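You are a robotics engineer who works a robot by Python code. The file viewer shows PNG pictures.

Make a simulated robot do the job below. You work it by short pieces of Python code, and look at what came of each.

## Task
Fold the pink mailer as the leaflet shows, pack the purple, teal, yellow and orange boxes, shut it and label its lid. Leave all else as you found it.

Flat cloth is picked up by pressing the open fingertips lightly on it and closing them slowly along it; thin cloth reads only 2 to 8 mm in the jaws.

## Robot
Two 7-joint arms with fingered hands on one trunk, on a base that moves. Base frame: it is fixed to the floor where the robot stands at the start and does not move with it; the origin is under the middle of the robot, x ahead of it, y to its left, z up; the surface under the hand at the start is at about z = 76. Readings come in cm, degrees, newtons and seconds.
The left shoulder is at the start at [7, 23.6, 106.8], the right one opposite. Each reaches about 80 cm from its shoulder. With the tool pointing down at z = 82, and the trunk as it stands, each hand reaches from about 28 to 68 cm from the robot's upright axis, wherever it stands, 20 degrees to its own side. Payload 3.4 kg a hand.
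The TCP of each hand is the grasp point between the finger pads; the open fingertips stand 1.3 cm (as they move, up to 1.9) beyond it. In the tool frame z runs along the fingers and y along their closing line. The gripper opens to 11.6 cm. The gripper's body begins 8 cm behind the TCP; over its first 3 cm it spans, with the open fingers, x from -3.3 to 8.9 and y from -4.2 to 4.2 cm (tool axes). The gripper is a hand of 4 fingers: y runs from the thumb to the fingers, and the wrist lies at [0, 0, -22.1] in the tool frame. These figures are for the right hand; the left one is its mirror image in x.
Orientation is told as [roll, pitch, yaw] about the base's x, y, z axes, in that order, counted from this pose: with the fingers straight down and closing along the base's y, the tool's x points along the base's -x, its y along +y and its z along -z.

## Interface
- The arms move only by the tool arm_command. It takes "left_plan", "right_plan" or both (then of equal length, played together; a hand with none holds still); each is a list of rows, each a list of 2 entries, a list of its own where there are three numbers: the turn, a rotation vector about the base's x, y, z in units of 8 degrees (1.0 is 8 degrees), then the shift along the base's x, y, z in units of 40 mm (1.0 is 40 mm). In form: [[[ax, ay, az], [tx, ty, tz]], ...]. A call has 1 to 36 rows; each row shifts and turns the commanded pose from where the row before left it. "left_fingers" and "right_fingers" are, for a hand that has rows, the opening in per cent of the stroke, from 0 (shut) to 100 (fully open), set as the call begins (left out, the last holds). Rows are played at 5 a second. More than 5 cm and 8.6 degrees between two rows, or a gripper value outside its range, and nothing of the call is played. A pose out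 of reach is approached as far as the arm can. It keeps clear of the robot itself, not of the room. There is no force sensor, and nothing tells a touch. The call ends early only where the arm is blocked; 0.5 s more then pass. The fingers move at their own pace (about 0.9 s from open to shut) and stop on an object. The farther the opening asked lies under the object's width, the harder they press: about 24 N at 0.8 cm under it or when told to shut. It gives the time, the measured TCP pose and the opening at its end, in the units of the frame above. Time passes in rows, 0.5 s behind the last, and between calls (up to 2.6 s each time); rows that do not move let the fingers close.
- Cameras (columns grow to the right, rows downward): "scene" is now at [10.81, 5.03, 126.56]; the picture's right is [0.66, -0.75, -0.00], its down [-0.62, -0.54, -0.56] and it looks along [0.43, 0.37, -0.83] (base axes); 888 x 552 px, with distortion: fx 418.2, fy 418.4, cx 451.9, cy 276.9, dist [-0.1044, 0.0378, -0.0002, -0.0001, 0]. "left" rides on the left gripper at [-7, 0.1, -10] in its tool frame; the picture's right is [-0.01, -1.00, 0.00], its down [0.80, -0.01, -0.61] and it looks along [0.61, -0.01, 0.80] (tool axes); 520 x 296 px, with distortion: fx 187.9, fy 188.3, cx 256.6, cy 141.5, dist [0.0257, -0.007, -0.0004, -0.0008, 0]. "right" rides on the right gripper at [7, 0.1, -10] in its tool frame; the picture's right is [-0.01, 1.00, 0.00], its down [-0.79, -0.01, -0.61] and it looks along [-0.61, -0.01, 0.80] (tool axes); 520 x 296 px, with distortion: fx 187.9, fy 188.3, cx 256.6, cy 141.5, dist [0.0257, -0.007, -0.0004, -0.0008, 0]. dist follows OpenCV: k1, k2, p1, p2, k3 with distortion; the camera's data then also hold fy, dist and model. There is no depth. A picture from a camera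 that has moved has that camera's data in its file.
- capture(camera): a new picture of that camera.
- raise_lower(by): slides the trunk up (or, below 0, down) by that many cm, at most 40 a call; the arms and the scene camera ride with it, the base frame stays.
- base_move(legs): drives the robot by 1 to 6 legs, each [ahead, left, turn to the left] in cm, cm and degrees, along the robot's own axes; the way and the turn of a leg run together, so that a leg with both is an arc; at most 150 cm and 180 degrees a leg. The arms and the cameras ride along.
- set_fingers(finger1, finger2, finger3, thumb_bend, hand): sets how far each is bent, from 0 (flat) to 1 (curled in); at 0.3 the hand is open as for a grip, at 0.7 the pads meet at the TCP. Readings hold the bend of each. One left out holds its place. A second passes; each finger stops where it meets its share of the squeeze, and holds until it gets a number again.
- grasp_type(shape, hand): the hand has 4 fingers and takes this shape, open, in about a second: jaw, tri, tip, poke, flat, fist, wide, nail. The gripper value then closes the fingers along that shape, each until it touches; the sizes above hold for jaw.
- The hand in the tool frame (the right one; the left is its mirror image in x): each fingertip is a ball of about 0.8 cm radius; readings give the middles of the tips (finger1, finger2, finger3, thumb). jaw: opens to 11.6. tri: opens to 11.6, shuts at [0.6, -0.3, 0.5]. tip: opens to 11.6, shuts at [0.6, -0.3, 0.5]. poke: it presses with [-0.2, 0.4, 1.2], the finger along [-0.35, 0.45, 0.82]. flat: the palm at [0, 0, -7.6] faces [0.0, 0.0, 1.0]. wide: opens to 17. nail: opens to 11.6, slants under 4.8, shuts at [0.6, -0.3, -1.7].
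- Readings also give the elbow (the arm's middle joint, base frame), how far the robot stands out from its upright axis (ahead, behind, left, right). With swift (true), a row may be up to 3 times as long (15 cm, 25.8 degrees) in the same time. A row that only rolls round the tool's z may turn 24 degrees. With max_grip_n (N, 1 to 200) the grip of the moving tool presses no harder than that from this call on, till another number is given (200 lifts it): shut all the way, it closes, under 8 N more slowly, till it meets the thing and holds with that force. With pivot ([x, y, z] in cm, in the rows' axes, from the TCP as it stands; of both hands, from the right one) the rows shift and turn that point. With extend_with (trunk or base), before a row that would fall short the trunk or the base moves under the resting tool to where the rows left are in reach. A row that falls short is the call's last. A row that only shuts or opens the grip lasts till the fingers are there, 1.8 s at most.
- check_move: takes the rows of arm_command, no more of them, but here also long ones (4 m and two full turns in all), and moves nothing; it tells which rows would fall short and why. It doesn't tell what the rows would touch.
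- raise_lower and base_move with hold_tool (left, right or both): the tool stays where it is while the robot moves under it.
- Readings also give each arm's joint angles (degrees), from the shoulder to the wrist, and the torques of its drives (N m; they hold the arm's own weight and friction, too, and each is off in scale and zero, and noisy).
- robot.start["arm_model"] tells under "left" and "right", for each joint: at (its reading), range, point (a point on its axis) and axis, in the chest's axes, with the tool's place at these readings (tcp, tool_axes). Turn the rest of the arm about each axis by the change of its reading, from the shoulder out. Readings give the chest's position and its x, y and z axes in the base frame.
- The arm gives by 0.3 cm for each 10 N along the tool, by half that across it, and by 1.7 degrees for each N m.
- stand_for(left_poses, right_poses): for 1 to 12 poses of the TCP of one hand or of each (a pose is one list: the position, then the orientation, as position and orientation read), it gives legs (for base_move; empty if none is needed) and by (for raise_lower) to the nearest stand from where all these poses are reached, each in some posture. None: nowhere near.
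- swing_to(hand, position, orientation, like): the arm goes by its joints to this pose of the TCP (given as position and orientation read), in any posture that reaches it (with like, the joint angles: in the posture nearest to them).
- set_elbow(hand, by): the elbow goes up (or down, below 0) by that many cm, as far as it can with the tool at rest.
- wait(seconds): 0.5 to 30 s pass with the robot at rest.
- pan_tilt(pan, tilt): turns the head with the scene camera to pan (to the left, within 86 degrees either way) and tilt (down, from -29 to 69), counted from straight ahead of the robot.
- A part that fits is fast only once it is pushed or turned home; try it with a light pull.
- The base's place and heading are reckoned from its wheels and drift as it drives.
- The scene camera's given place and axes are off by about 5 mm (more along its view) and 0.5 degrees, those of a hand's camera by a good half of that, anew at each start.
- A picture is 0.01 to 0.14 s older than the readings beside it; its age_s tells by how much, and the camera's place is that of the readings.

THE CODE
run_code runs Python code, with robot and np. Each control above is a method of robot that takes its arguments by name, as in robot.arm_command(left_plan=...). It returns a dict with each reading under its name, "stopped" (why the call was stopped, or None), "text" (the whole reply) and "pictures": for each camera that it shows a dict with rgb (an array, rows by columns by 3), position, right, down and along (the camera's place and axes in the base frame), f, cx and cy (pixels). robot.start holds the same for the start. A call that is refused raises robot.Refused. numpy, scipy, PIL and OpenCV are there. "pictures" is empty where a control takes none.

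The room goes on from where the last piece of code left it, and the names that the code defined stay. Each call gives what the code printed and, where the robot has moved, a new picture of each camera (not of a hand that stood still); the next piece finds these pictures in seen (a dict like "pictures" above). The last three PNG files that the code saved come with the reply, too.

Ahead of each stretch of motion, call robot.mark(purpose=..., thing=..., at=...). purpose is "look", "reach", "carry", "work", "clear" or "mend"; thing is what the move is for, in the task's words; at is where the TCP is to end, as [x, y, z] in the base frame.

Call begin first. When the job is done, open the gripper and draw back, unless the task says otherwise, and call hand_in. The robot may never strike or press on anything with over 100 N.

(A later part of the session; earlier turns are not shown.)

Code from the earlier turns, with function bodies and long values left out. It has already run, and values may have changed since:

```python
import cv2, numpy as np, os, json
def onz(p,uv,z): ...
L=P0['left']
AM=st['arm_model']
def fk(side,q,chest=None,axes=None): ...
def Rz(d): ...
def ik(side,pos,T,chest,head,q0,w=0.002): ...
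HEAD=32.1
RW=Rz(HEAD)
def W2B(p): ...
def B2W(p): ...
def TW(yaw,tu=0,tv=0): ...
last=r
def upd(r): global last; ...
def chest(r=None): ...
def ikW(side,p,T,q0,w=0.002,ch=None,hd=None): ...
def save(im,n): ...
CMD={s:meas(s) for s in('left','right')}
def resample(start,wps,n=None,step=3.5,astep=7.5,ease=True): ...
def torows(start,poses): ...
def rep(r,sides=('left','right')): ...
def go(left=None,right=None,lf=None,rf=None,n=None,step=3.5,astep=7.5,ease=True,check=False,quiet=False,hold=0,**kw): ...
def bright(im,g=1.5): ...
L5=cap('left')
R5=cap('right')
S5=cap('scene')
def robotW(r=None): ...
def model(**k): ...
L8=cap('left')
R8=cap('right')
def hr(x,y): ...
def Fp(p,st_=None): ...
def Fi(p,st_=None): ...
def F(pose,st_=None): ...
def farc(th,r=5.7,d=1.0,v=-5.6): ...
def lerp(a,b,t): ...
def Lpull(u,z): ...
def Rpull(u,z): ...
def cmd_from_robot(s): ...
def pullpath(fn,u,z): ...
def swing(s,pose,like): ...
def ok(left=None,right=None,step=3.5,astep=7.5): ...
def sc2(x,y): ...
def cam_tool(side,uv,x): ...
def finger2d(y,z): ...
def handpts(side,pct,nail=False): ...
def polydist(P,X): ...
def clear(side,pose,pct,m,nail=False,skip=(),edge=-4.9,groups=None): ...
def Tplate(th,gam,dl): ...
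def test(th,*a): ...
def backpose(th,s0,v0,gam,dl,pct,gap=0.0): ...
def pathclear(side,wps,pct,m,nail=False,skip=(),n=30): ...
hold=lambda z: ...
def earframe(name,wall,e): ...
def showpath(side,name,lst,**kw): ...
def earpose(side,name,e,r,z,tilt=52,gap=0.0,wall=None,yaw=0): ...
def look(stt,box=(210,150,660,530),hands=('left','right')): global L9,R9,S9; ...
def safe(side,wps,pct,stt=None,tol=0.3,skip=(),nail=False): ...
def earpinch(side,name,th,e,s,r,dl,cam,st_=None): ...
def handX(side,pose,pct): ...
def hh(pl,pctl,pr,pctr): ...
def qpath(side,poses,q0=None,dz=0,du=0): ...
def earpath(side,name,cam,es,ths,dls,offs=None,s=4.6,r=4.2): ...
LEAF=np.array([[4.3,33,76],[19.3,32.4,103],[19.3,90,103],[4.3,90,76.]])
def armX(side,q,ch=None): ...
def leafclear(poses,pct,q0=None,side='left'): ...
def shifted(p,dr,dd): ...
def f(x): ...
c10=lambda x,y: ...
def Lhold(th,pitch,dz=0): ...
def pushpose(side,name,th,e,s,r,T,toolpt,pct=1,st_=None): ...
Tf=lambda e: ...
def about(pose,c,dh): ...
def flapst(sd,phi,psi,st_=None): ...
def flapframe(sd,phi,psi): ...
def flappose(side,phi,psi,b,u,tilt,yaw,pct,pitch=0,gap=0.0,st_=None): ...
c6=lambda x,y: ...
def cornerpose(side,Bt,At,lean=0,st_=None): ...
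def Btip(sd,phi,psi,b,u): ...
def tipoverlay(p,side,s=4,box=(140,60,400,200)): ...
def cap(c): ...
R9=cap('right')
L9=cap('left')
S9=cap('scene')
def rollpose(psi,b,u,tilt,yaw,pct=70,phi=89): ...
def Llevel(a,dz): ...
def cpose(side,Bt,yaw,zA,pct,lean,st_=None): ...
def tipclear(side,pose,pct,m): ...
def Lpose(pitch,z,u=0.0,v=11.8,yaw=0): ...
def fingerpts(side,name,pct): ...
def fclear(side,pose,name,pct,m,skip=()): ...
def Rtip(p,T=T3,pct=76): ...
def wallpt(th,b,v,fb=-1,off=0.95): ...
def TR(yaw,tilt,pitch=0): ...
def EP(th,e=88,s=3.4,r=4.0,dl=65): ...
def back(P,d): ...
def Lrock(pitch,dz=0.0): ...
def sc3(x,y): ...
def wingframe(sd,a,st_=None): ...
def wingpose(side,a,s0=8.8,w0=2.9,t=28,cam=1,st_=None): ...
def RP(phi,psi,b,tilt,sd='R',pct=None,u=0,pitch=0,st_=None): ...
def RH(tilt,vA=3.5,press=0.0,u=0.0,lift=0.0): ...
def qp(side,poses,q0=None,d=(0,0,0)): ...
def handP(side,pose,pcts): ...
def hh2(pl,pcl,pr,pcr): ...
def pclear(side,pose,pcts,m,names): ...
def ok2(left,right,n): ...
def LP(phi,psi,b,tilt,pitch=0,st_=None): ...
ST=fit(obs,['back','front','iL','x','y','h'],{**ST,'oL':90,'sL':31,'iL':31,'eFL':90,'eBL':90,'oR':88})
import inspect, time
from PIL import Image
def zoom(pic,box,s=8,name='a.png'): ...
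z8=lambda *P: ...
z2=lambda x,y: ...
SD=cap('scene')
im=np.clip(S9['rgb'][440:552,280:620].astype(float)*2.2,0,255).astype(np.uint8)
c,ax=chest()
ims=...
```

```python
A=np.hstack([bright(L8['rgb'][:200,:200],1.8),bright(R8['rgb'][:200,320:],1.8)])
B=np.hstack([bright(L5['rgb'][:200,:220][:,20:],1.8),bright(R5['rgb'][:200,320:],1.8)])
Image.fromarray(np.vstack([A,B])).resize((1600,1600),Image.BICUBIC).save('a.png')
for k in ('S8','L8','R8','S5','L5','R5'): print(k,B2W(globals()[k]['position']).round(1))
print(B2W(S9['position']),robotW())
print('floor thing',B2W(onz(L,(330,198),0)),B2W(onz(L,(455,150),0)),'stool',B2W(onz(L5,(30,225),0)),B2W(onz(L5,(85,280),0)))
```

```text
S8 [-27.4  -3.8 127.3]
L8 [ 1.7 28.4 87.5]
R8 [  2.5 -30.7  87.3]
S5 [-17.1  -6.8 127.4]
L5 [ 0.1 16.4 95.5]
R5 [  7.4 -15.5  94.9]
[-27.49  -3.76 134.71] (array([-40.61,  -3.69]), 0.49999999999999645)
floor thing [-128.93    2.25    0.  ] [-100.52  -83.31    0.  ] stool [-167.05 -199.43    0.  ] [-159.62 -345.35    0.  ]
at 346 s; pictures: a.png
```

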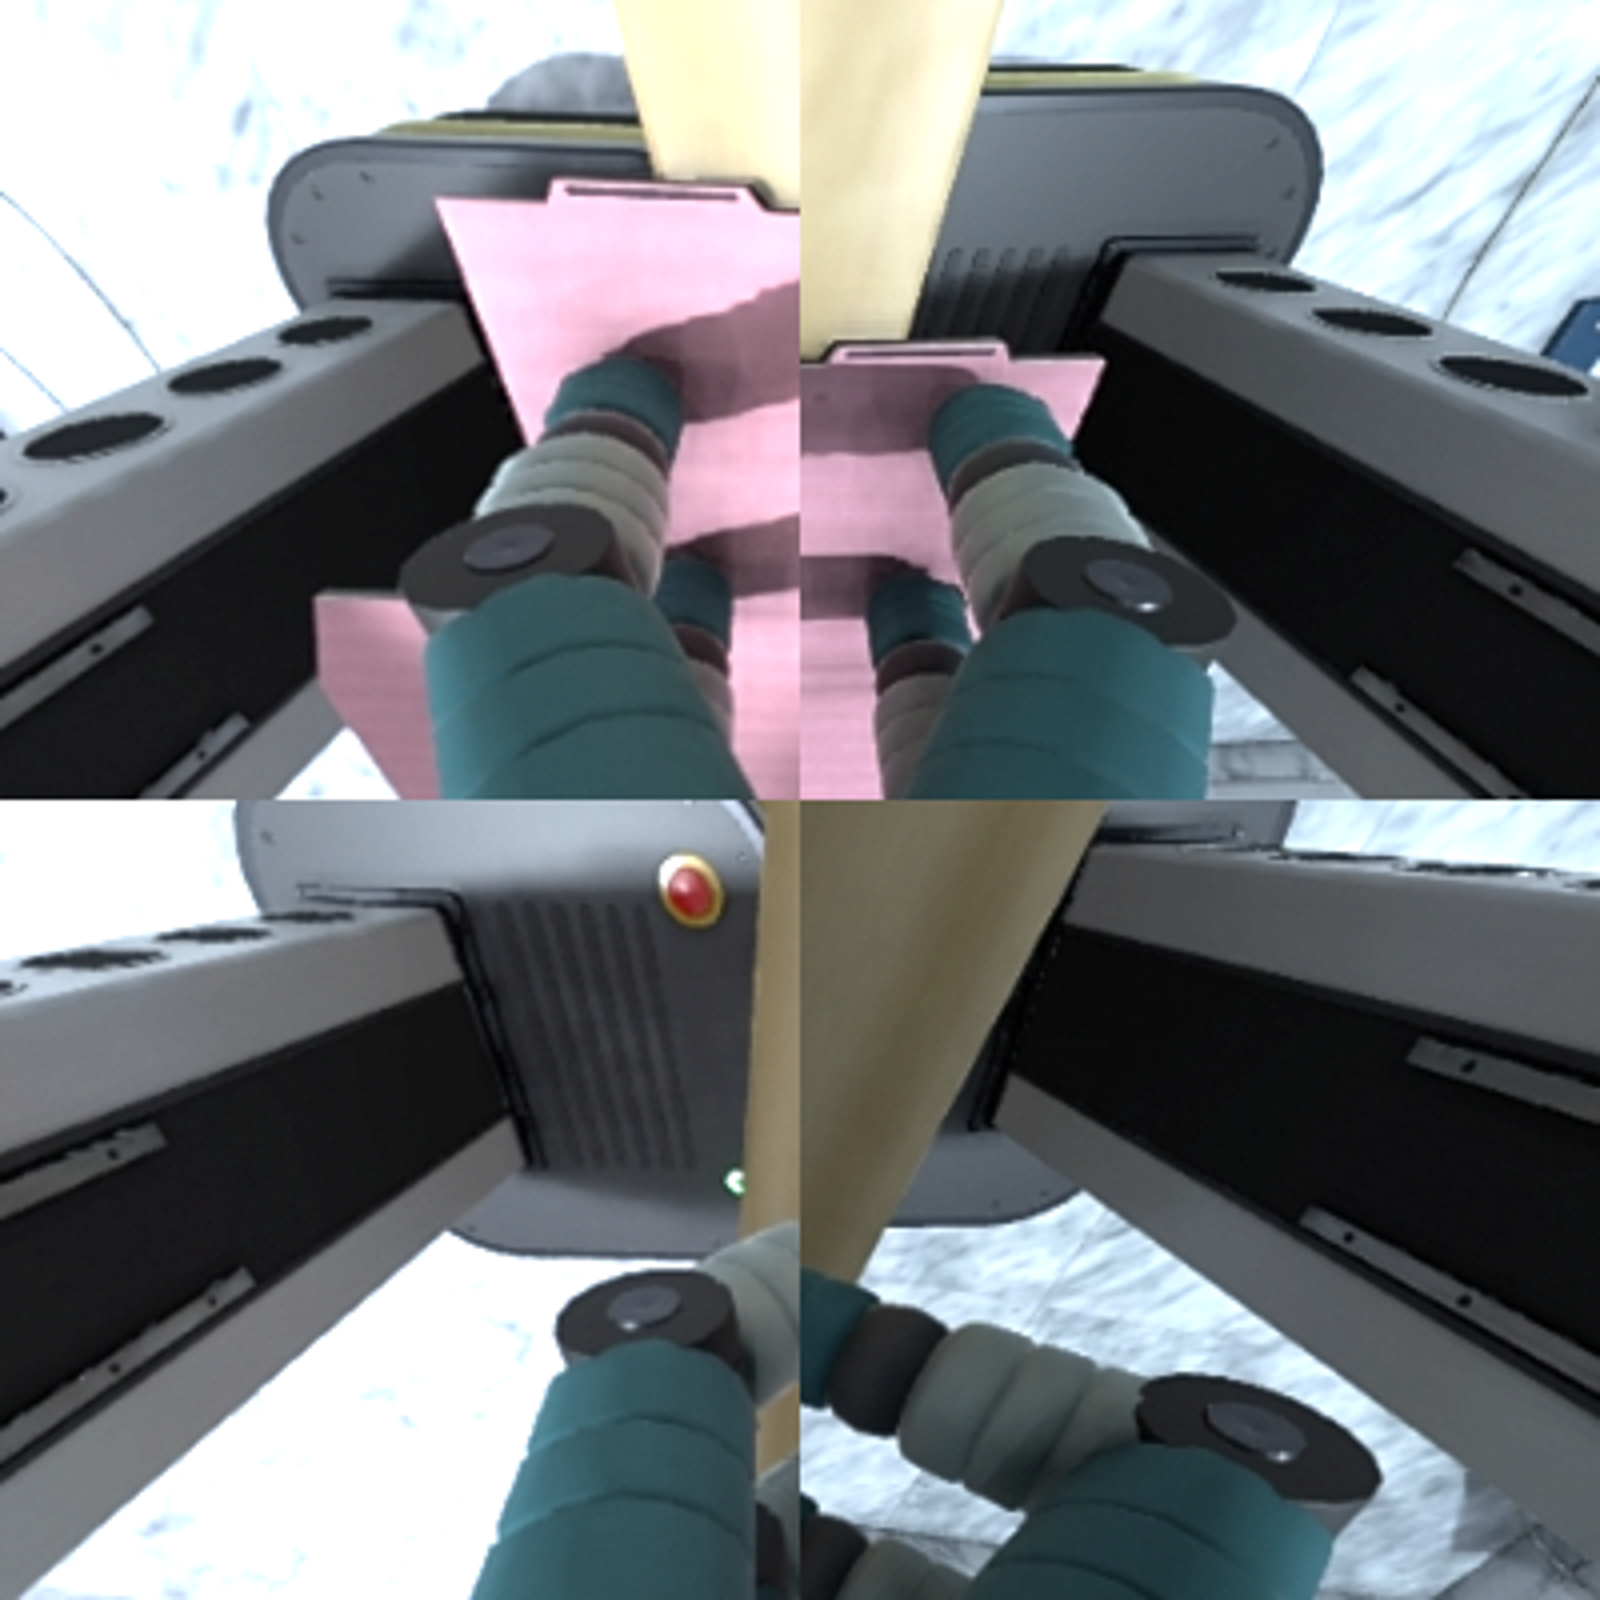

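```python
l8=lambda x,y:(x/4,y/4); r8=lambda x,y:(320+(x-800)/4,y/4)
l5=lambda x,y:(20+x/4,(y-800)/4); r5=lambda x,y:(320+(x-800)/4,(y-800)/4)
ax8=np.array([-40.5,-3.8,0])
for z in (15,20,25,30):
    print(z,'L8 side',(B2W(onz(L8,l8(600,148),z))-ax8)[:2].round(1),'rear',(B2W(onz(L8,l8(272,250),z))-ax8)[:2].round(1),'corner',(B2W(onz(L8,l8(295,158),z))-ax8)[:2].round(1),'| R8 side',(B2W(onz(R8,r8(1000,92),z))-ax8)[:2].round(1),'rear',(B2W(onz(R8,r8(1320,200),z))-ax8)[:2].round(1),'col',(B2W(onz(R8,r8(1125,258),z))-ax8)[:2].round(1),(B2W(onz(L8,l8(465,305),z))-ax8)[:2].round(1))
ax5=B2W(S5['position'])*[1,1,0]-Rz(12.5)@[13.1,0,0]
for z in (20,25,30):
    f=lambda P,px:((B2W(onz(P,px,z))-ax5)@Rz(0))[:2].round(1)
    print(z,'L5 rear',f(L5,l5(238,830)),'col',f(L5,l5(440,910)),f(L5,l5(525,1165)),'corner',f(L5,l5(745,825)),'screw',f(L5,l5(742,857)),'rear screw',f(L5,l5(268,835)),'right',f(L5,l5(650,1255)),'button',f(L5,l5(690,892)),'green',f(L5,l5(735,1182)))
print('wheel',[(B2W(onz(R8,r8(1080,66),z))-ax8)[:2].round(1) for z in (5,10,15)],[(B2W(onz(L8,l8(560,114),z))-ax8)[:2].round(1) for z in (5,10,15)])
```

```text
15 L8 side [ 3.6 19.8] rear [-29.8  10. ] corner [-23.3  17.9] | R8 side [  2.7 -20.2] rear [-29.8 -11.9] col [-14.3  -7.1] [-13.9   5.7]
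20 L8 side [ 6.3 20.7] rear [-24.9  11.5] corner [-18.8  18.9] | R8 side [  5.5 -20.7] rear [-24.8 -12.9] col [-10.3  -8.4] [-10.    7.5]
25 L8 side [ 9.  21.5] rear [-19.9  13. ] corner [-14.3  19.8] | R8 side [  8.2 -21.2] rear [-19.7 -14. ] col [-6.4 -9.8] [-6.2  9.3]
30 L8 side [11.6 22.4] rear [-14.9  14.6] corner [-9.8 20.8] | R8 side [ 11.  -21.6] rear [-14.7 -15. ] col [ -2.4 -11.2] [-2.3 11.2]
20 L5 rear [-25.3   9.6] col [-10.5   7.5] [ -5.8 -14.6] corner [14.4 19.7] screw [14.3 17.5] rear screw [-23.    9.8] right [  6.7 -22.4] button [10.2 14. ] green [ 15.5 -11.3]
25 L5 rear [-21.6  10.6] col [-7.8  8.8] [ -3.5 -11.9] corner [15.4 20.1] screw [15.3 18.1] rear screw [-19.5  10.8] right [  8.2 -19.2] button [11.5 14.8] green [16.4 -8.8]
30 L5 rear [-17.9  11.7] col [-5.1 10. ] [-1.1 -9.2] corner [16.5 20.5] screw [16.4 18.6] rear screw [-16.   11.9] right [  9.8 -16. ] button [12.8 15.6] green [17.4 -6.4]
wheel [array([ -9.6, -21.3]), array([ -6.4, -21.7]), array([ -3.2, -22. ])] [array([-4.6, 20.9]), array([-1.7, 21.5]), array([ 1.1, 22.2])]
at 346 s; pictures: none, as the robot has not moved
```

```python
def shoulder(side,stand):
    u,v,h,z=stand;return np.array([u,v,z])+Rz(h)@[7,23.7 if side=='left' else -23.7,0]
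def elbow_sw(side,S,Wp,sw):
    d=np.linalg.norm(Wp-S);e=(Wp-S)/d;a=(27.5**2-30.48**2+d*d)/(2*d);h=np.sqrt(max(27.5**2-a*a,0))
    o=np.cross([0,0,1],e);o/=np.linalg.norm(o);up=np.cross(e,o);o=o*(1 if side=='left' else -1)
    return S+a*e+h*(np.cos(np.radians(sw))*o+np.sin(np.radians(sw))*up),d
def swivel(side,r=None):
    r=r or last;c,ax=np.array(r['chest position']),r['chest axes'];p,T,pts=fk(side,np.array(r[side+'_joint angles']),c,ax);P=B2W(pts)
    S,E,Wp=P[1],P[3],P[5];e=(Wp-S)/np.linalg.norm(Wp-S);o=np.cross([0,0,1],e);o/=np.linalg.norm(o);up=np.cross(e,o);o=o*(1 if side=='left' else -1)
    return round(float(np.degrees(np.arctan2((E-S)@up,(E-S)@o))),1)
def armclr(side,stand,pose,stt,sws=(-40,-20,0,20)):
    S=shoulder(side,stand);Wp=pose[0]-22.1*pose[1][:,2];m=model(**stt);out=[]
    for sw in sws:
        E,d=elbow_sw(side,S,Wp,sw);X=np.r_[np.linspace(S,E,10),np.linspace(E,Wp,12)];R=np.r_[[5.5]*11,[4.5]*10,5.5]
        out.append((round(float((polydist(LEAF,X)-R).min()),1),round(float(min((polydist(m[k],X)-R).min() for k in('lid','tuck','wL','wR'))),1)))
    return round(float(d),1),out
print('swivel now',swivel('left'),swivel('right'))
IT={'purple':(np.array([53.43,43.87]),-11.7,5.82,9.04,1.86),'teal':(np.array([51.38,27.45]),49.8,5.9,8.97,1.85),'yellow':(np.array([46.2,55.5]),-3.5,4.35,6.8,1.6),'orange':(np.array([46.12,-11.75]),101.4,3.5,10,2.0)}
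for ub,vb in((8,-2),(12,-2),(16,-2),(12,-5)):
    stt={**ST,'x':ub,'y':vb,'h':0};print('box',ub,vb)
    A=(-19.5,43,-80,125)
    if ub==8:
        for k in('purple','teal','yellow'): print(' ',k,armclr('left',A,(np.r_[IT[k][0],77.5],TW(IT[k][1]-90)),stt,(-90,-40,-20,0)))
    for dv in(3.7,-3.7): print('  drop',dv,armclr('left',A,(np.array([ub,vb+dv,77.7]),TW(180)),stt))
    for B,t in(((-21,-3,0,120),35),((-24,-3,20,122),25),((-24,-3,30,122),10)):
        T=Rz(11.4)@TW(0,t);print('  orange',B,t,armclr('right',B,(np.r_[IT['orange'][0],77.5],T),stt))
```

```text
swivel now -12.7 -15.9
box 8 -2
  purple (54.8, [(-1.1, 23.6), (1.4, 30.6), (4.1, 32.4), (7.1, 33.5)])
  teal (54.4, [(-2.3, 17.6), (2.2, 25.6), (5.0, 27.5), (8.1, 28.7)])
  yellow (50.7, [(-5.0, 25.1), (-2.6, 33.7), (0.7, 35.0), (4.6, 35.3)])
  drop 3.7 (46.1, [(-2.6, 2.2), (2.8, 0.8), (8.2, 0.3), (13.0, 1.0)])
  drop -3.7 (52.5, [(4.8, 1.6), (6.9, 0.6), (10.2, 0.8), (13.5, 1.9)])
  orange (-21, -3, 0, 120) 35 (55.0, [(43.9, 1.2), (43.9, 2.8), (43.9, 4.1), (43.9, 5.3)])
  orange (-24, -3, 20, 122) 25 (53.2, [(44.1, 3.3), (44.1, 5.6), (44.1, 7.7), (44.1, 8.3)])
  orange (-24, -3, 30, 122) 10 (54.0, [(45.1, 5.4), (45.1, 7.7), (45.1, 9.1), (45.1, 10.1)])
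box 12 -2
  drop 3.7 (46.6, [(-3.3, 3.1), (2.5, 2.0), (7.8, 1.3), (12.5, 1.9)])
  drop -3.7 (52.8, [(4.1, 3.1), (6.3, 2.1), (9.6, 2.1), (12.8, 2.8)])
  orange (-21, -3, 0, 120) 35 (55.0, [(43.9, -0.5), (43.9, 0.6), (43.9, 1.7), (43.9, 2.7)])
  orange (-24, -3, 20, 122) 25 (53.2, [(44.1, 1.7), (44.1, 3.5), (44.1, 5.3), (44.1, 5.7)])
  orange (-24, -3, 30, 122) 10 (54.0, [(45.1, 4.0), (45.1, 5.6), (45.1, 6.7), (45.1, 7.5)])
box 16 -2
  drop 3.7 (47.3, [(-3.3, 4.0), (2.5, 3.1), (7.6, 2.5), (12.1, 2.8)])
  drop -3.7 (53.5, [(3.9, 4.0), (6.0, 3.8), (9.1, 3.5), (12.2, 4.0)])
  orange (-21, -3, 0, 120) 35 (55.0, [(43.9, -2.3), (43.9, -1.4), (43.9, -0.6), (43.9, 0.2)])
  orange (-24, -3, 20, 122) 25 (53.2, [(44.1, 0.2), (44.1, 1.6), (44.1, 2.9), (44.1, 3.2)])
  orange (-24, -3, 30, 122) 10 (54.0, [(45.1, 2.6), (45.1, 3.6), (45.1, 4.4), (45.1, 4.9)])
box 12 -5
  drop 3.7 (49.1, [(-0.7, 3.4), (3.5, 2.6), (8.2, 2.0), (12.5, 2.5)])
  drop -3.7 (55.5, [(8.0, 4.0), (9.2, 3.8), (11.1, 3.6), (13.3, 4.0)])
  orange (-21, -3, 0, 120) 35 (55.0, [(43.9, -1.3), (43.9, 0.0), (43.9, 1.1), (43.9, 1.3)])
  orange (-24, -3, 20, 122) 25 (53.2, [(44.1, 0.9), (44.1, 2.4), (44.1, 3.0), (44.1, 3.4)])
  orange (-24, -3, 30, 122) 10 (54.0, [(45.1, 1.4), (45.1, 3.1), (45.1, 4.6), (45.1, 5.8)])
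at 346 s; pictures: none, as the robot has not moved
```

```python
c0=np.array([0.4,-0.8,0]);dh=-19.3;sh=np.array([10.6,-3.2,0])
def mv(P,f,dz):
    p,T=about(P,c0,dh*f);return (p+sh*f+[0,0,dz],T)
PL,PR=CMD['left'],CMD['right']
wl=[mv(PL,0,0.9)]+[mv(PL,f,1.1) for f in(.25,.5,.75,1)]+[mv(PL,1,0.05)]
wr=[mv(PR,0,0.6)]+[mv(PR,f,0.8) for f in(.25,.5,.75,1)]+[mv(PR,1,-0.15)]
print(leafclear(wl,0))
# same timing for both hands
fs=[0,.06,.2,.4,.6,.8,.94,1,1];zl=[.9,1.1,1.1,1.1,1.1,1.1,1.1,.7,.05];zr=[.6,.8,.8,.8,.8,.8,.8,.4,-.15]
def rows2(L,R,lf=None,rf=None,check=False,**kw):
    a=dict(left_plan=torows(CMD['left'],L),right_plan=torows(CMD['right'],R))
    t=robot.check_move(**a)['text'];good=t.startswith('every row')
    if check or not good: print(t[:700]);return good if check else None
    if lf is not None:a['left_fingers']=lf
    if rf is not None:a['right_fingers']=rf
    r=upd(robot.arm_command(**a,**kw));CMD['left'],CMD['right']=L[-1],R[-1];rep(r);return r
robot.mark(purpose='carry',thing='pink mailer',at=W2B(wr[-1][0]).tolist())
r=rows2([mv(PL,f,z) for f,z in zip(fs,zl)],[mv(PR,f,z) for f,z in zip(fs,zr)])
ST.update(x=11,y=-4,h=-5)
r=upd(robot.pan_tilt(pan=0,tilt=50))
look(ST,box=(250,100,700,480))
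```

```text
(16.8, 0.0)
left pos [12.95  7.13 80.04] err [ 0.05 -0.24  0.54] aerr 0.2 open 1.91 bend [0.7, 0.7, 0.7, 0.65] 
   q [70.4, 20.6, -82.1, 72.0, 69.4, -88.0, -44.6] tq [10.8, 1.03, 2.15, 0.43, -0.24, -0.73, -0.23] elbow [ -9.  27. 106.]
right pos [  9.79 -15.87  80.26] err [-0.07 -0.15  0.51] aerr 0.2 open 1.06 bend [0.7, 0.68, 0.71, 0.67] 
   q [65.3, 30.8, -77.4, 86.2, 68.9, -88.0, -27.0] tq [9.39, 0.92, 3.62, 0.34, -0.32, -0.29, 0.04] elbow [-10. -39. 104.]
at 349 s; pictures: scene, right, left, a.png, b.png
```

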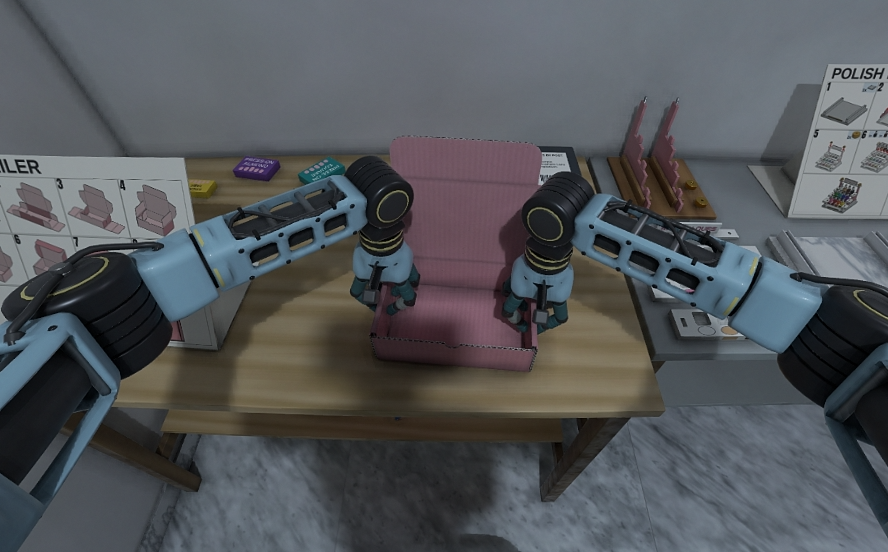

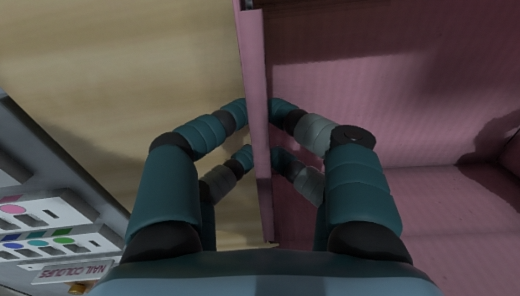

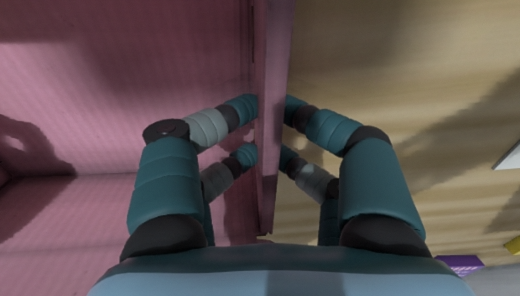

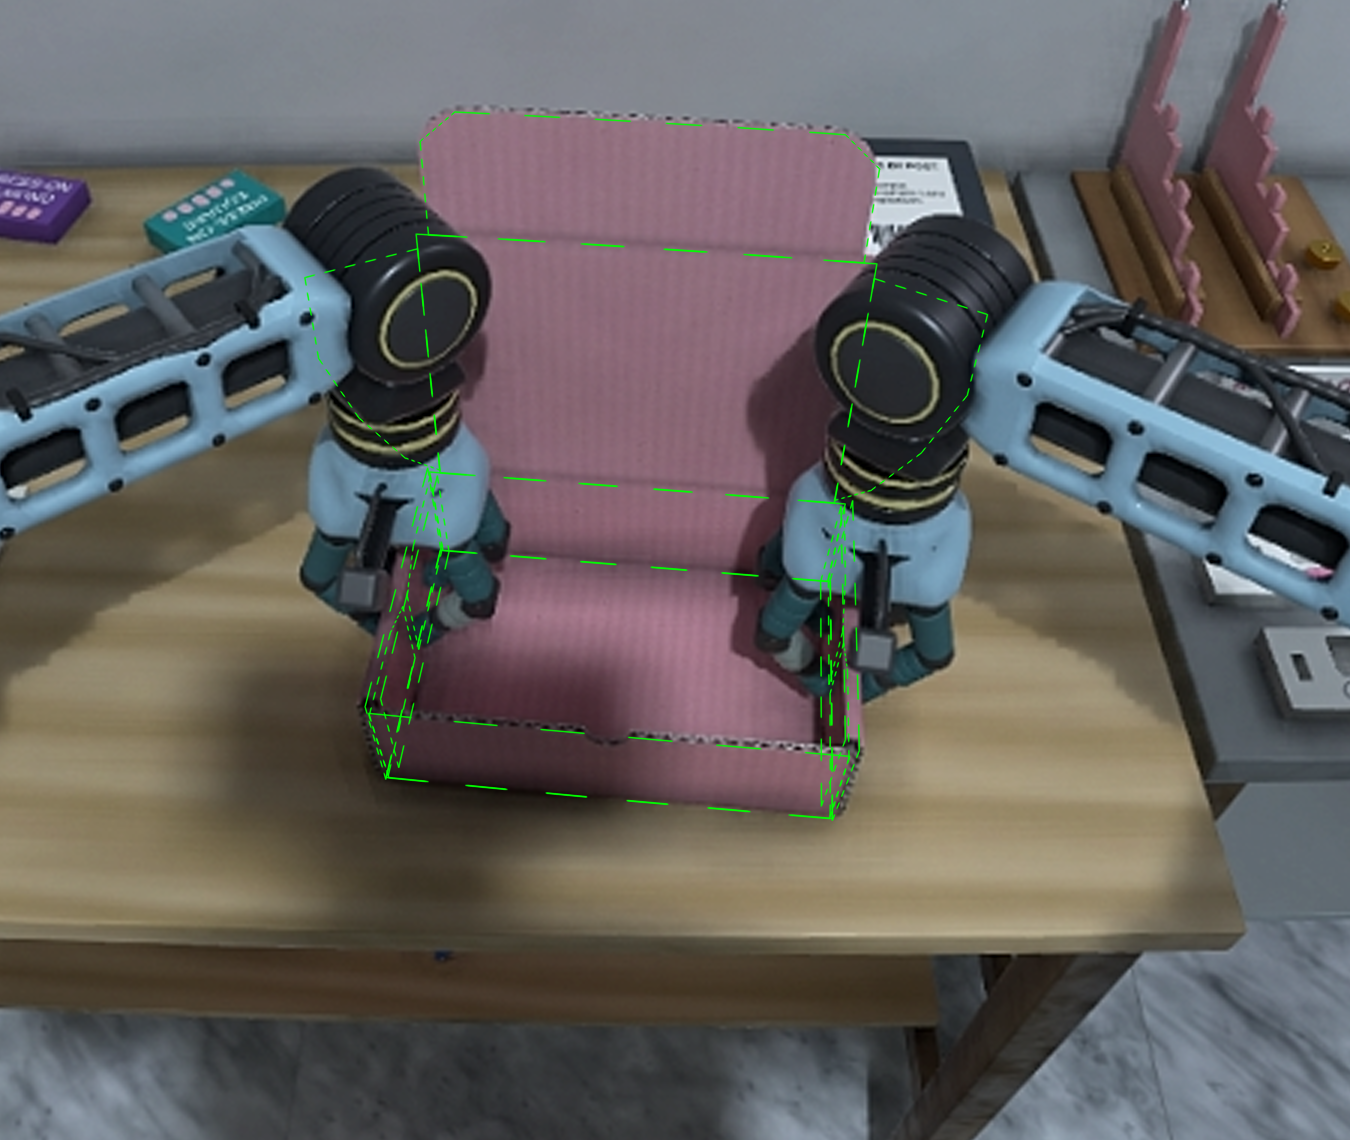

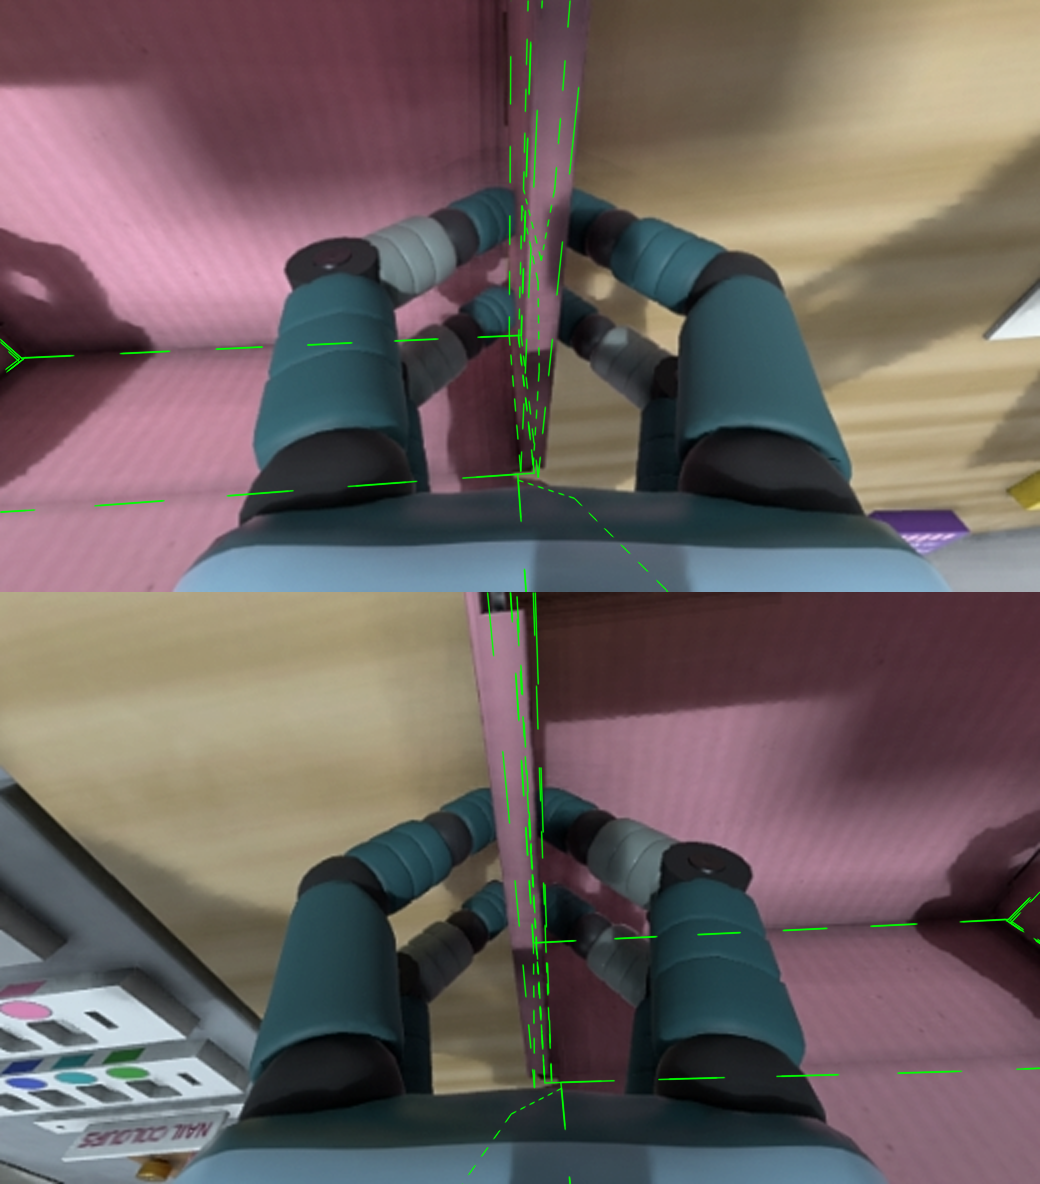

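```python
robot.mark(purpose='clear',thing='pink mailer side walls',at=W2B(CMD['left'][0]+[0,0,0.5]).tolist())
r=go(left=[(CMD['left'][0]+[0,0,.5],CMD['left'][1])],right=[(CMD['right'][0]+[0,0,.5],CMD['right'][1])],lf=35,rf=35,n=3)
look(ST,box=(250,100,700,480))
Image.fromarray(np.vstack([bright(L9['rgb'][:200,160:360]),bright(R9['rgb'][:200,160:360])]).transpose(0,1,2)).resize((800,1600),Image.BICUBIC).save('c.png')
```

```text
left pos [12.96  7.44 80.03] err [0.06 0.06 0.03] aerr 0.4 open 3.96 bend [0.56, 0.56, 0.56, 0.56] 
   q [70.5, 20.8, -82.1, 72.4, 69.4, -88.3, -44.6] tq [15.55, 0.02, 4.64, 2.49, -0.03, -0.16, -0.03] elbow [ -9.  27. 106.]
right pos [  9.71 -15.85  80.38] err [-0.15 -0.14  0.13] aerr 0.1 open 4.16 bend [0.56, 0.56, 0.56, 0.55] 
   q [65.4, 31.2, -77.1, 87.2, 69.0, -88.4, -26.5] tq [12.11, -0.28, 5.66, 1.71, 0.02, -0.01, 0.03] elbow [-10. -39. 104.]
at 351 s; pictures: scene, right, left, a.png, b.png, c.png
```

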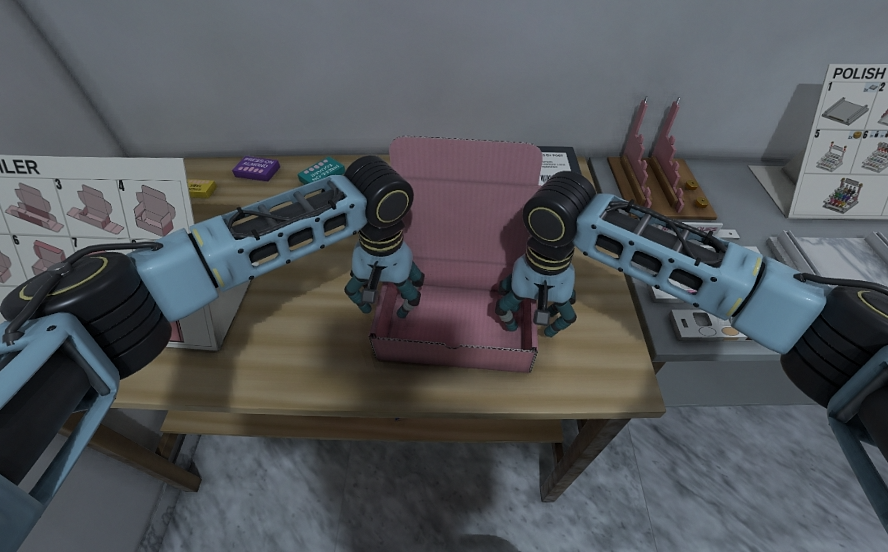

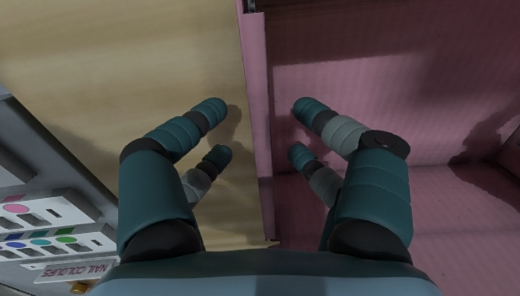

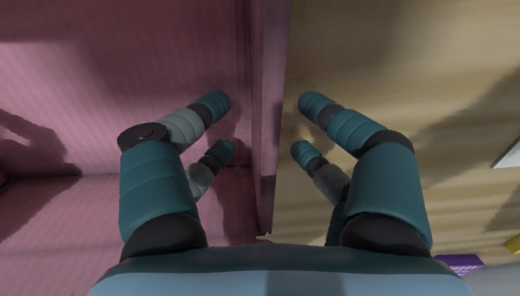

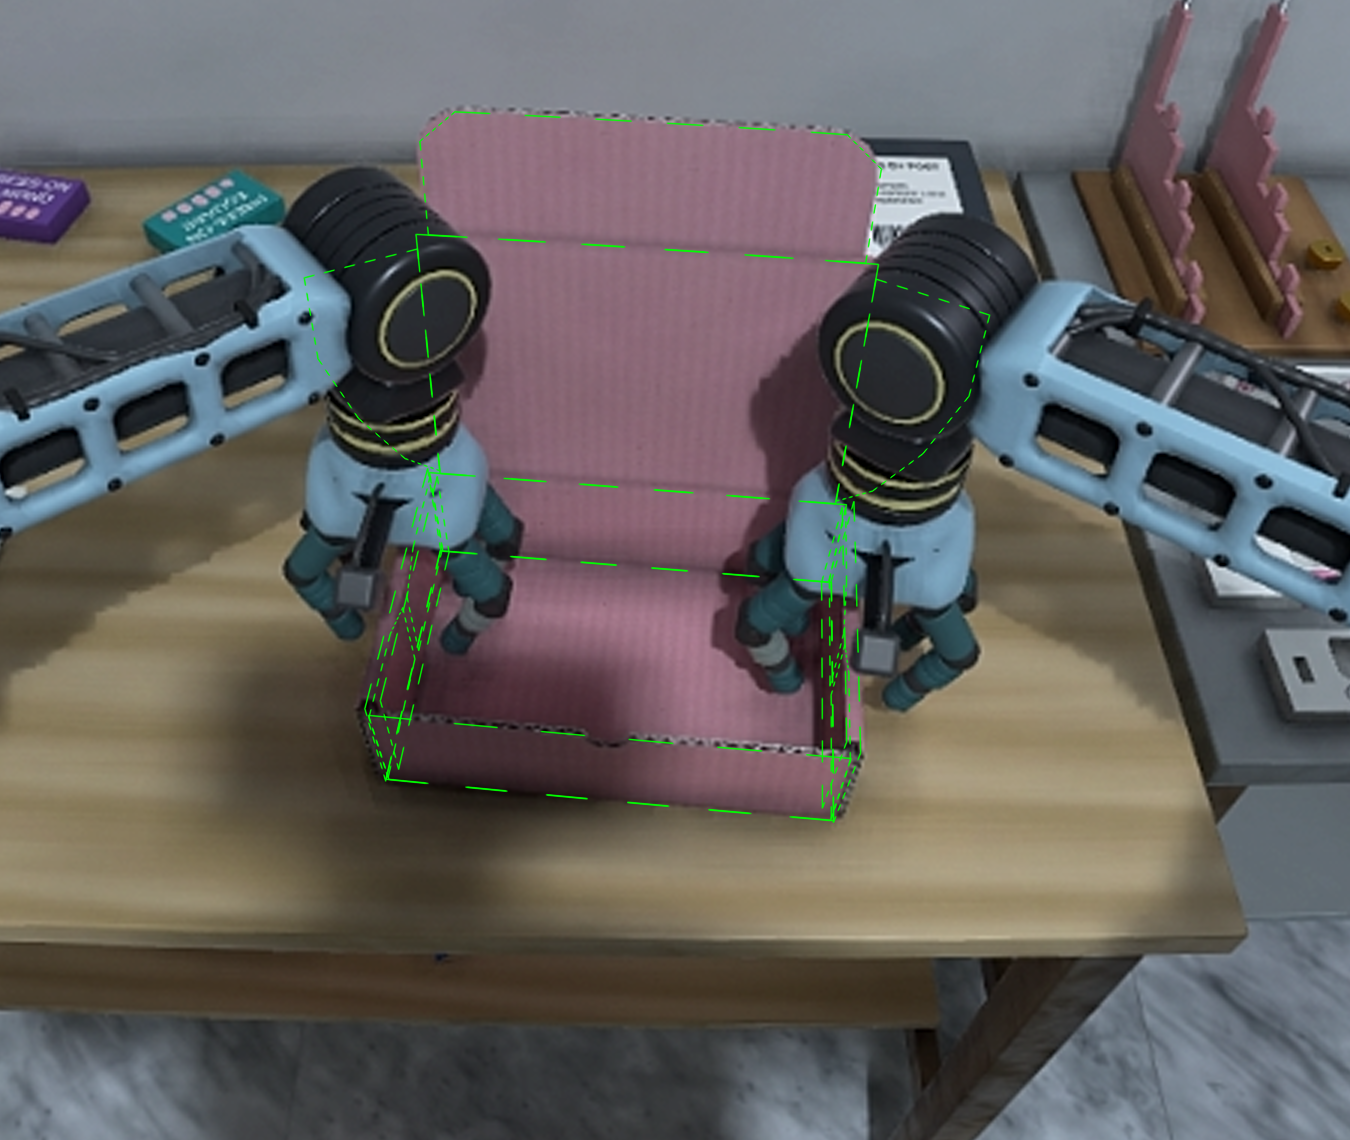

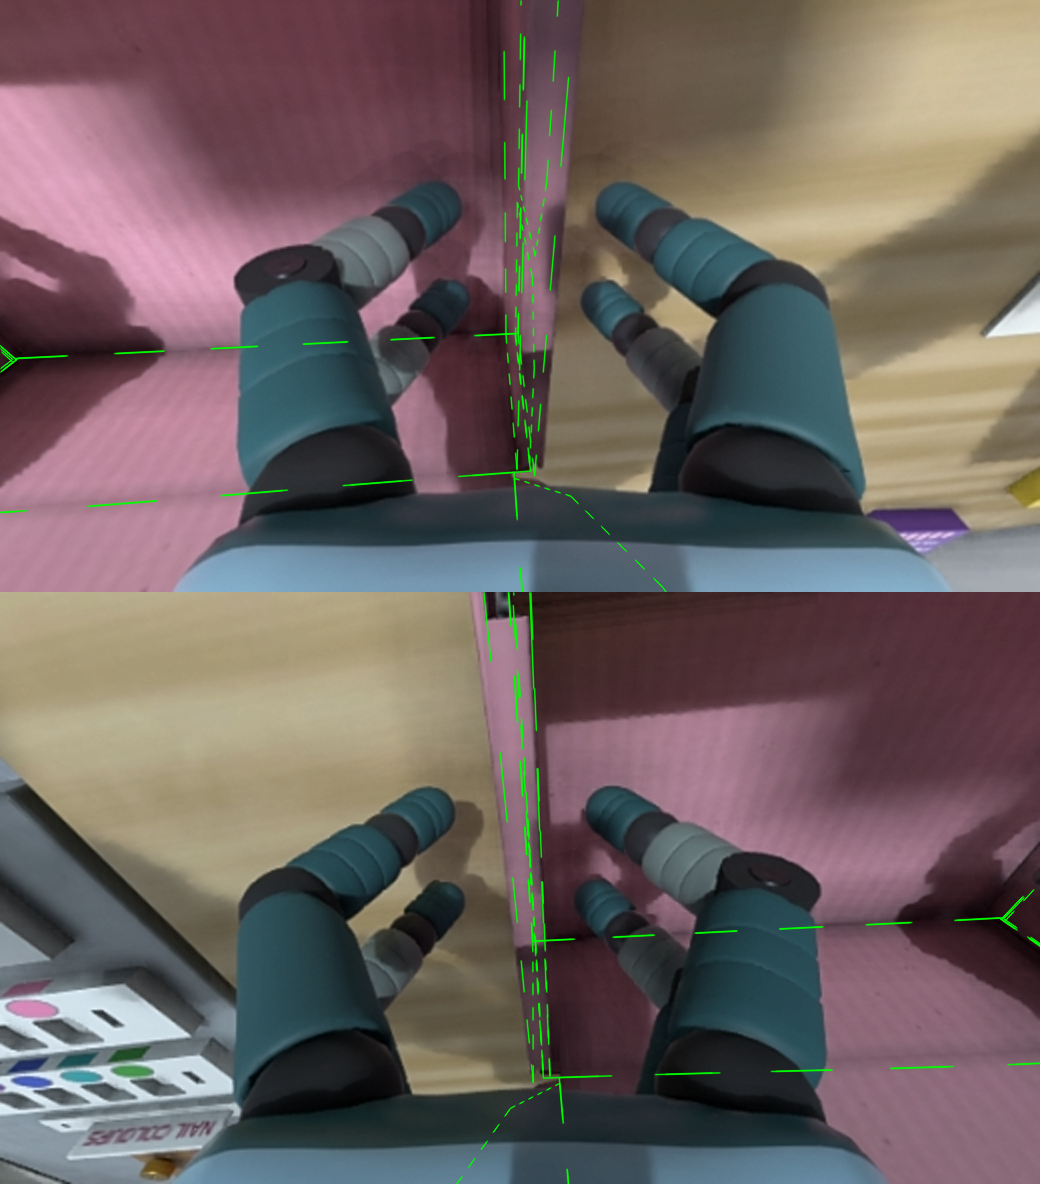

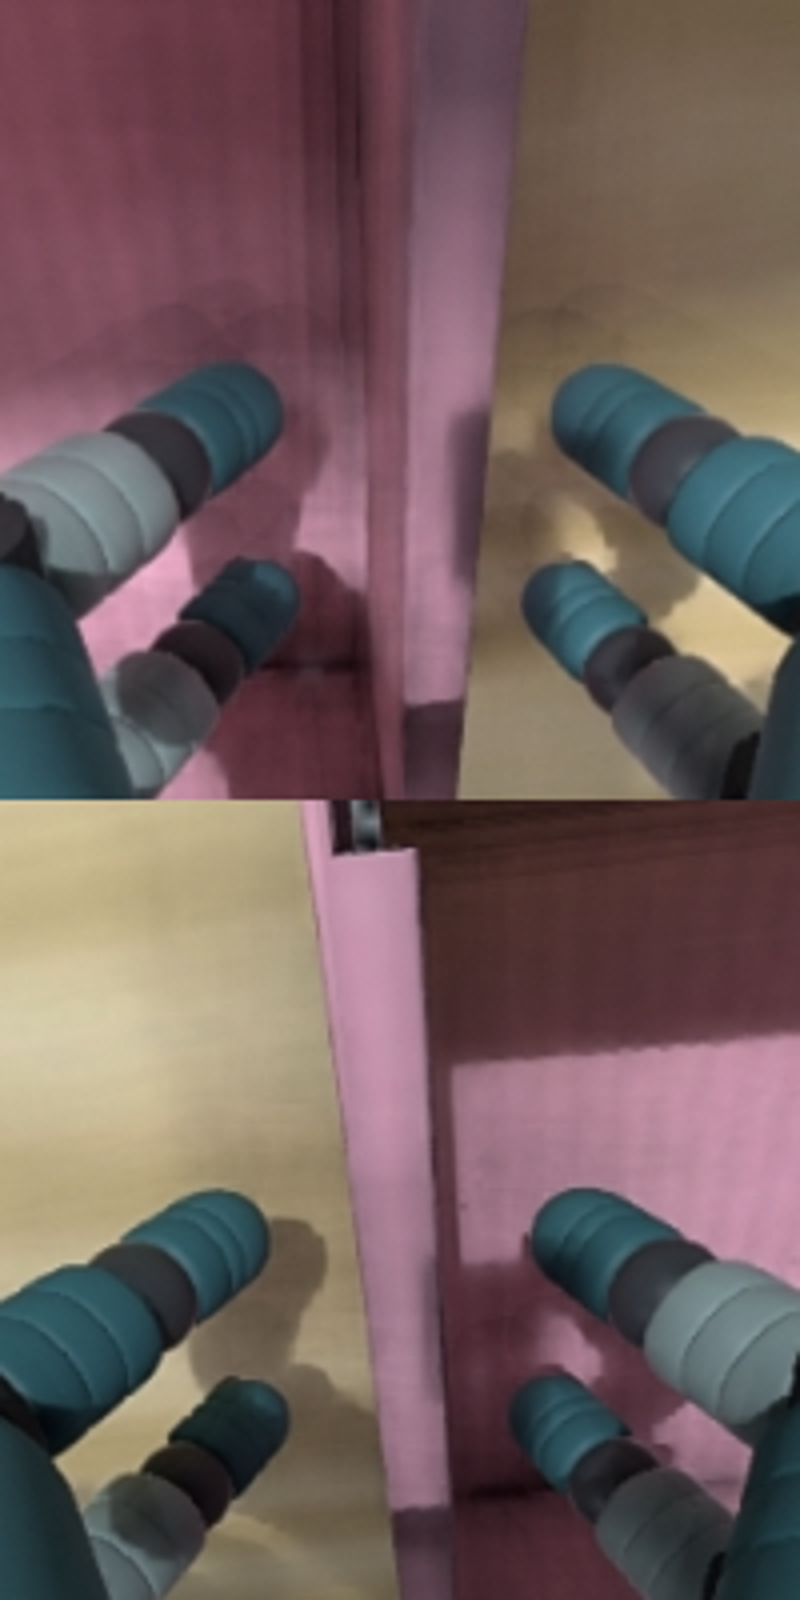

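```python
print('left wall',[B2W(onz(SD,p,0)).round() for p in ((212,292),(200,340),(192,378))])
print(AM['left']['range'])
CH0=B2W(last['chest position']);print(CH0)
def simarm(side,stand,poses,q0,stt=None,pct=60,sub=3,show=True):
    u,v,h,z=stand;ch=W2B([u,v,z]);q=np.array(q0,float);m=model(**(stt or ST));pv=poses[0];out=[]
    for p in poses:
        for pp in resample(pv,[p],sub,ease=False): q,err,P=ikW(side,pp[0],pp[1],q,ch=ch,hd=h+HEAD)
        pv=p;S_,E,Wp=P[1],P[3],P[5];e=(Wp-S_)/np.linalg.norm(Wp-S_);o=np.cross([0,0,1],e);o/=np.linalg.norm(o);up=np.cross(e,o);o=o*(1 if side=='left' else -1)
        sw=np.degrees(np.arctan2((E-S_)@up,(E-S_)@o));X=np.r_[np.linspace(S_,E,10),np.linspace(E,Wp,12)];R=np.r_[[5.5]*11,[4.5]*10,5.5]
        H,rh=handX(side,p,pct)
        cl=(polydist(LEAF,np.r_[X,H])-np.r_[R,rh]).min();cm=min((polydist(m[k],X)-R).min() for k in('lid','tuck','wL','wR'));chd=min((polydist(m[k],H)-rh).min() for k in m if k!='base')
        if show: print(p[0].round(0),'q',q.round(0),'err %.1f d %.0f sw %.0f leaf %.1f lid %.1f hand %.1f'%(err,np.linalg.norm(Wp-S_),sw,cl,cm,chd))
        out.append(q.copy())
    return out
A=(-19.5,43,-80,125)
def toA(P,st0,st1):
    R=Rz(st1[2]-st0[2]);return (np.array([st1[0],st1[1],st1[3]])+R@(P[0]-np.array([st0[0],st0[1],st0[3]])),R@P[1])
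cur=(-40.6,-3.7,0.5,114.3)
up=toA((CMD['left'][0]+[0,0,10],CMD['left'][1]),cur,A)
P=lambda u,v,z,yaw,tu=0:(np.array([u,v,z],float),TW(yaw,tu))
path=[up,P(30,5,111,150),P(44,20,110,210),P(52,40,102,250),P(53.4,43.9,90,258.3),P(53.4,43.9,77.5,258.3),P(52,42,92,255),P(47,22,106,230),P(33,4,109,200),P(14,-1,109,178),P(10.5,-0.3,95,175),P(11.3,-0.3,77.8,175),P(10.5,-.3,95,175),P(14,-1,109,180),P(33,4,109,240),P(50,25,100,310),P(51.4,27.5,77.5,319.8)]
Q=simarm('left',A,path,last['left_joint angles'])
```

```text
left wall [array([15., 80.,  0.]), array([-2., 80.,  0.]), array([-15.,  80.,   0.])]
[[-66.0, 170.0], [-23.0, 147.0], [-147.0, 147.0], [2.0, 144.0], [-164.0, 164.0], [-115.0, 115.0], [-172.0, 172.0]]
[-40.19  -3.96 114.13]
[  0.  -8. 101.] q [ 79.  22. -77.  77.  75. -98. -43.] err 0.0 d 49 sw -13 leaf 16.1 lid 15.5 hand 14.6
[ 30.   5. 111.] q [  80.   73.  -64.   92.   88. -107.  -21.] err 0.0 d 44 sw -13 leaf 16.3 lid 24.4 hand 6.8
[ 44.  20. 110.] q [  78.  100.  -68.   90.   92. -100.   11.] err 0.0 d 45 sw -5 leaf 17.4 lid 33.6 hand 24.2
[ 52.  40. 102.] q [ 79. 123. -89.  82.  97. -83.  19.] err 0.0 d 47 sw 10 leaf 18.0 lid 38.9 hand 37.4
[53. 44. 90.] q [  86.  118. -114.   71.  102.  -65.   18.] err 0.0 d 50 sw 24 leaf 16.3 lid 38.9 hand 38.0
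[53. 44. 78.] q [  22.   87. -102.   49.  164.  -40.   -9.] err 0.0 d 55 sw 79 leaf 14.2 lid 35.6 hand 38.2
[52. 42. 92.] q [ 18. 116. -85.  78. 146. -44.   3.] err 0.0 d 49 sw 66 leaf 20.2 lid 38.9 hand 35.8
[ 47.  22. 106.] q [  1. 126. -39.  86. 134. -64.  11.] err 0.0 d 46 sw 50 leaf 20.9 lid 33.6 hand 25.1
[ 33.   4. 109.] q [-29. 138.   1.  85. 139. -66.   7.] err 0.0 d 46 sw 53 leaf 20.9 lid 23.5 hand 8.8
[ 14.  -1. 109.] q [-38. 147.  27.  96. 133. -65.  17.] err 0.0 d 43 sw 48 leaf 20.9 lid 22.2 hand 5.9
[10. -0. 95.] q [-59. 147.  33.  99. 116. -51.  29.] err 0.0 d 42 sw 44 leaf 20.9 lid 11.3 hand 5.5
[11. -0. 78.] q [-66. 147.  17. 104. 101. -21.  37.] err 8.5 d 40 sw 57 leaf 19.8 lid 2.1 hand 1.5
[10. -0. 95.] q [-60. 146.  34.  99. 115. -52.  29.] err 0.0 d 42 sw 43 leaf 20.9 lid 11.3 hand 5.5
[ 14.  -1. 109.] q [-44. 140.  37.  96. 124. -71.  24.] err 0.0 d 43 sw 37 leaf 20.9 lid 22.2 hand 5.8
[ 33.   4. 109.] q [-32. 125.  17.  85. 122. -75.  56.] err 0.0 d 46 sw 34 leaf 20.8 lid 23.5 hand 6.9
[ 50.  25. 100.] q [  1. 118. -45.  80. 132. -59.  86.] err 0.0 d 48 sw 50 leaf 20.6 lid 33.8 hand 26.3
[51. 28. 78.] q [  5.  76. -42.  50. 103. -54.  92.] err 0.0 d 55 sw 27 leaf 11.3 lid 27.9 hand 28.0
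at 351 s; pictures: none, as the robot has not moved
```

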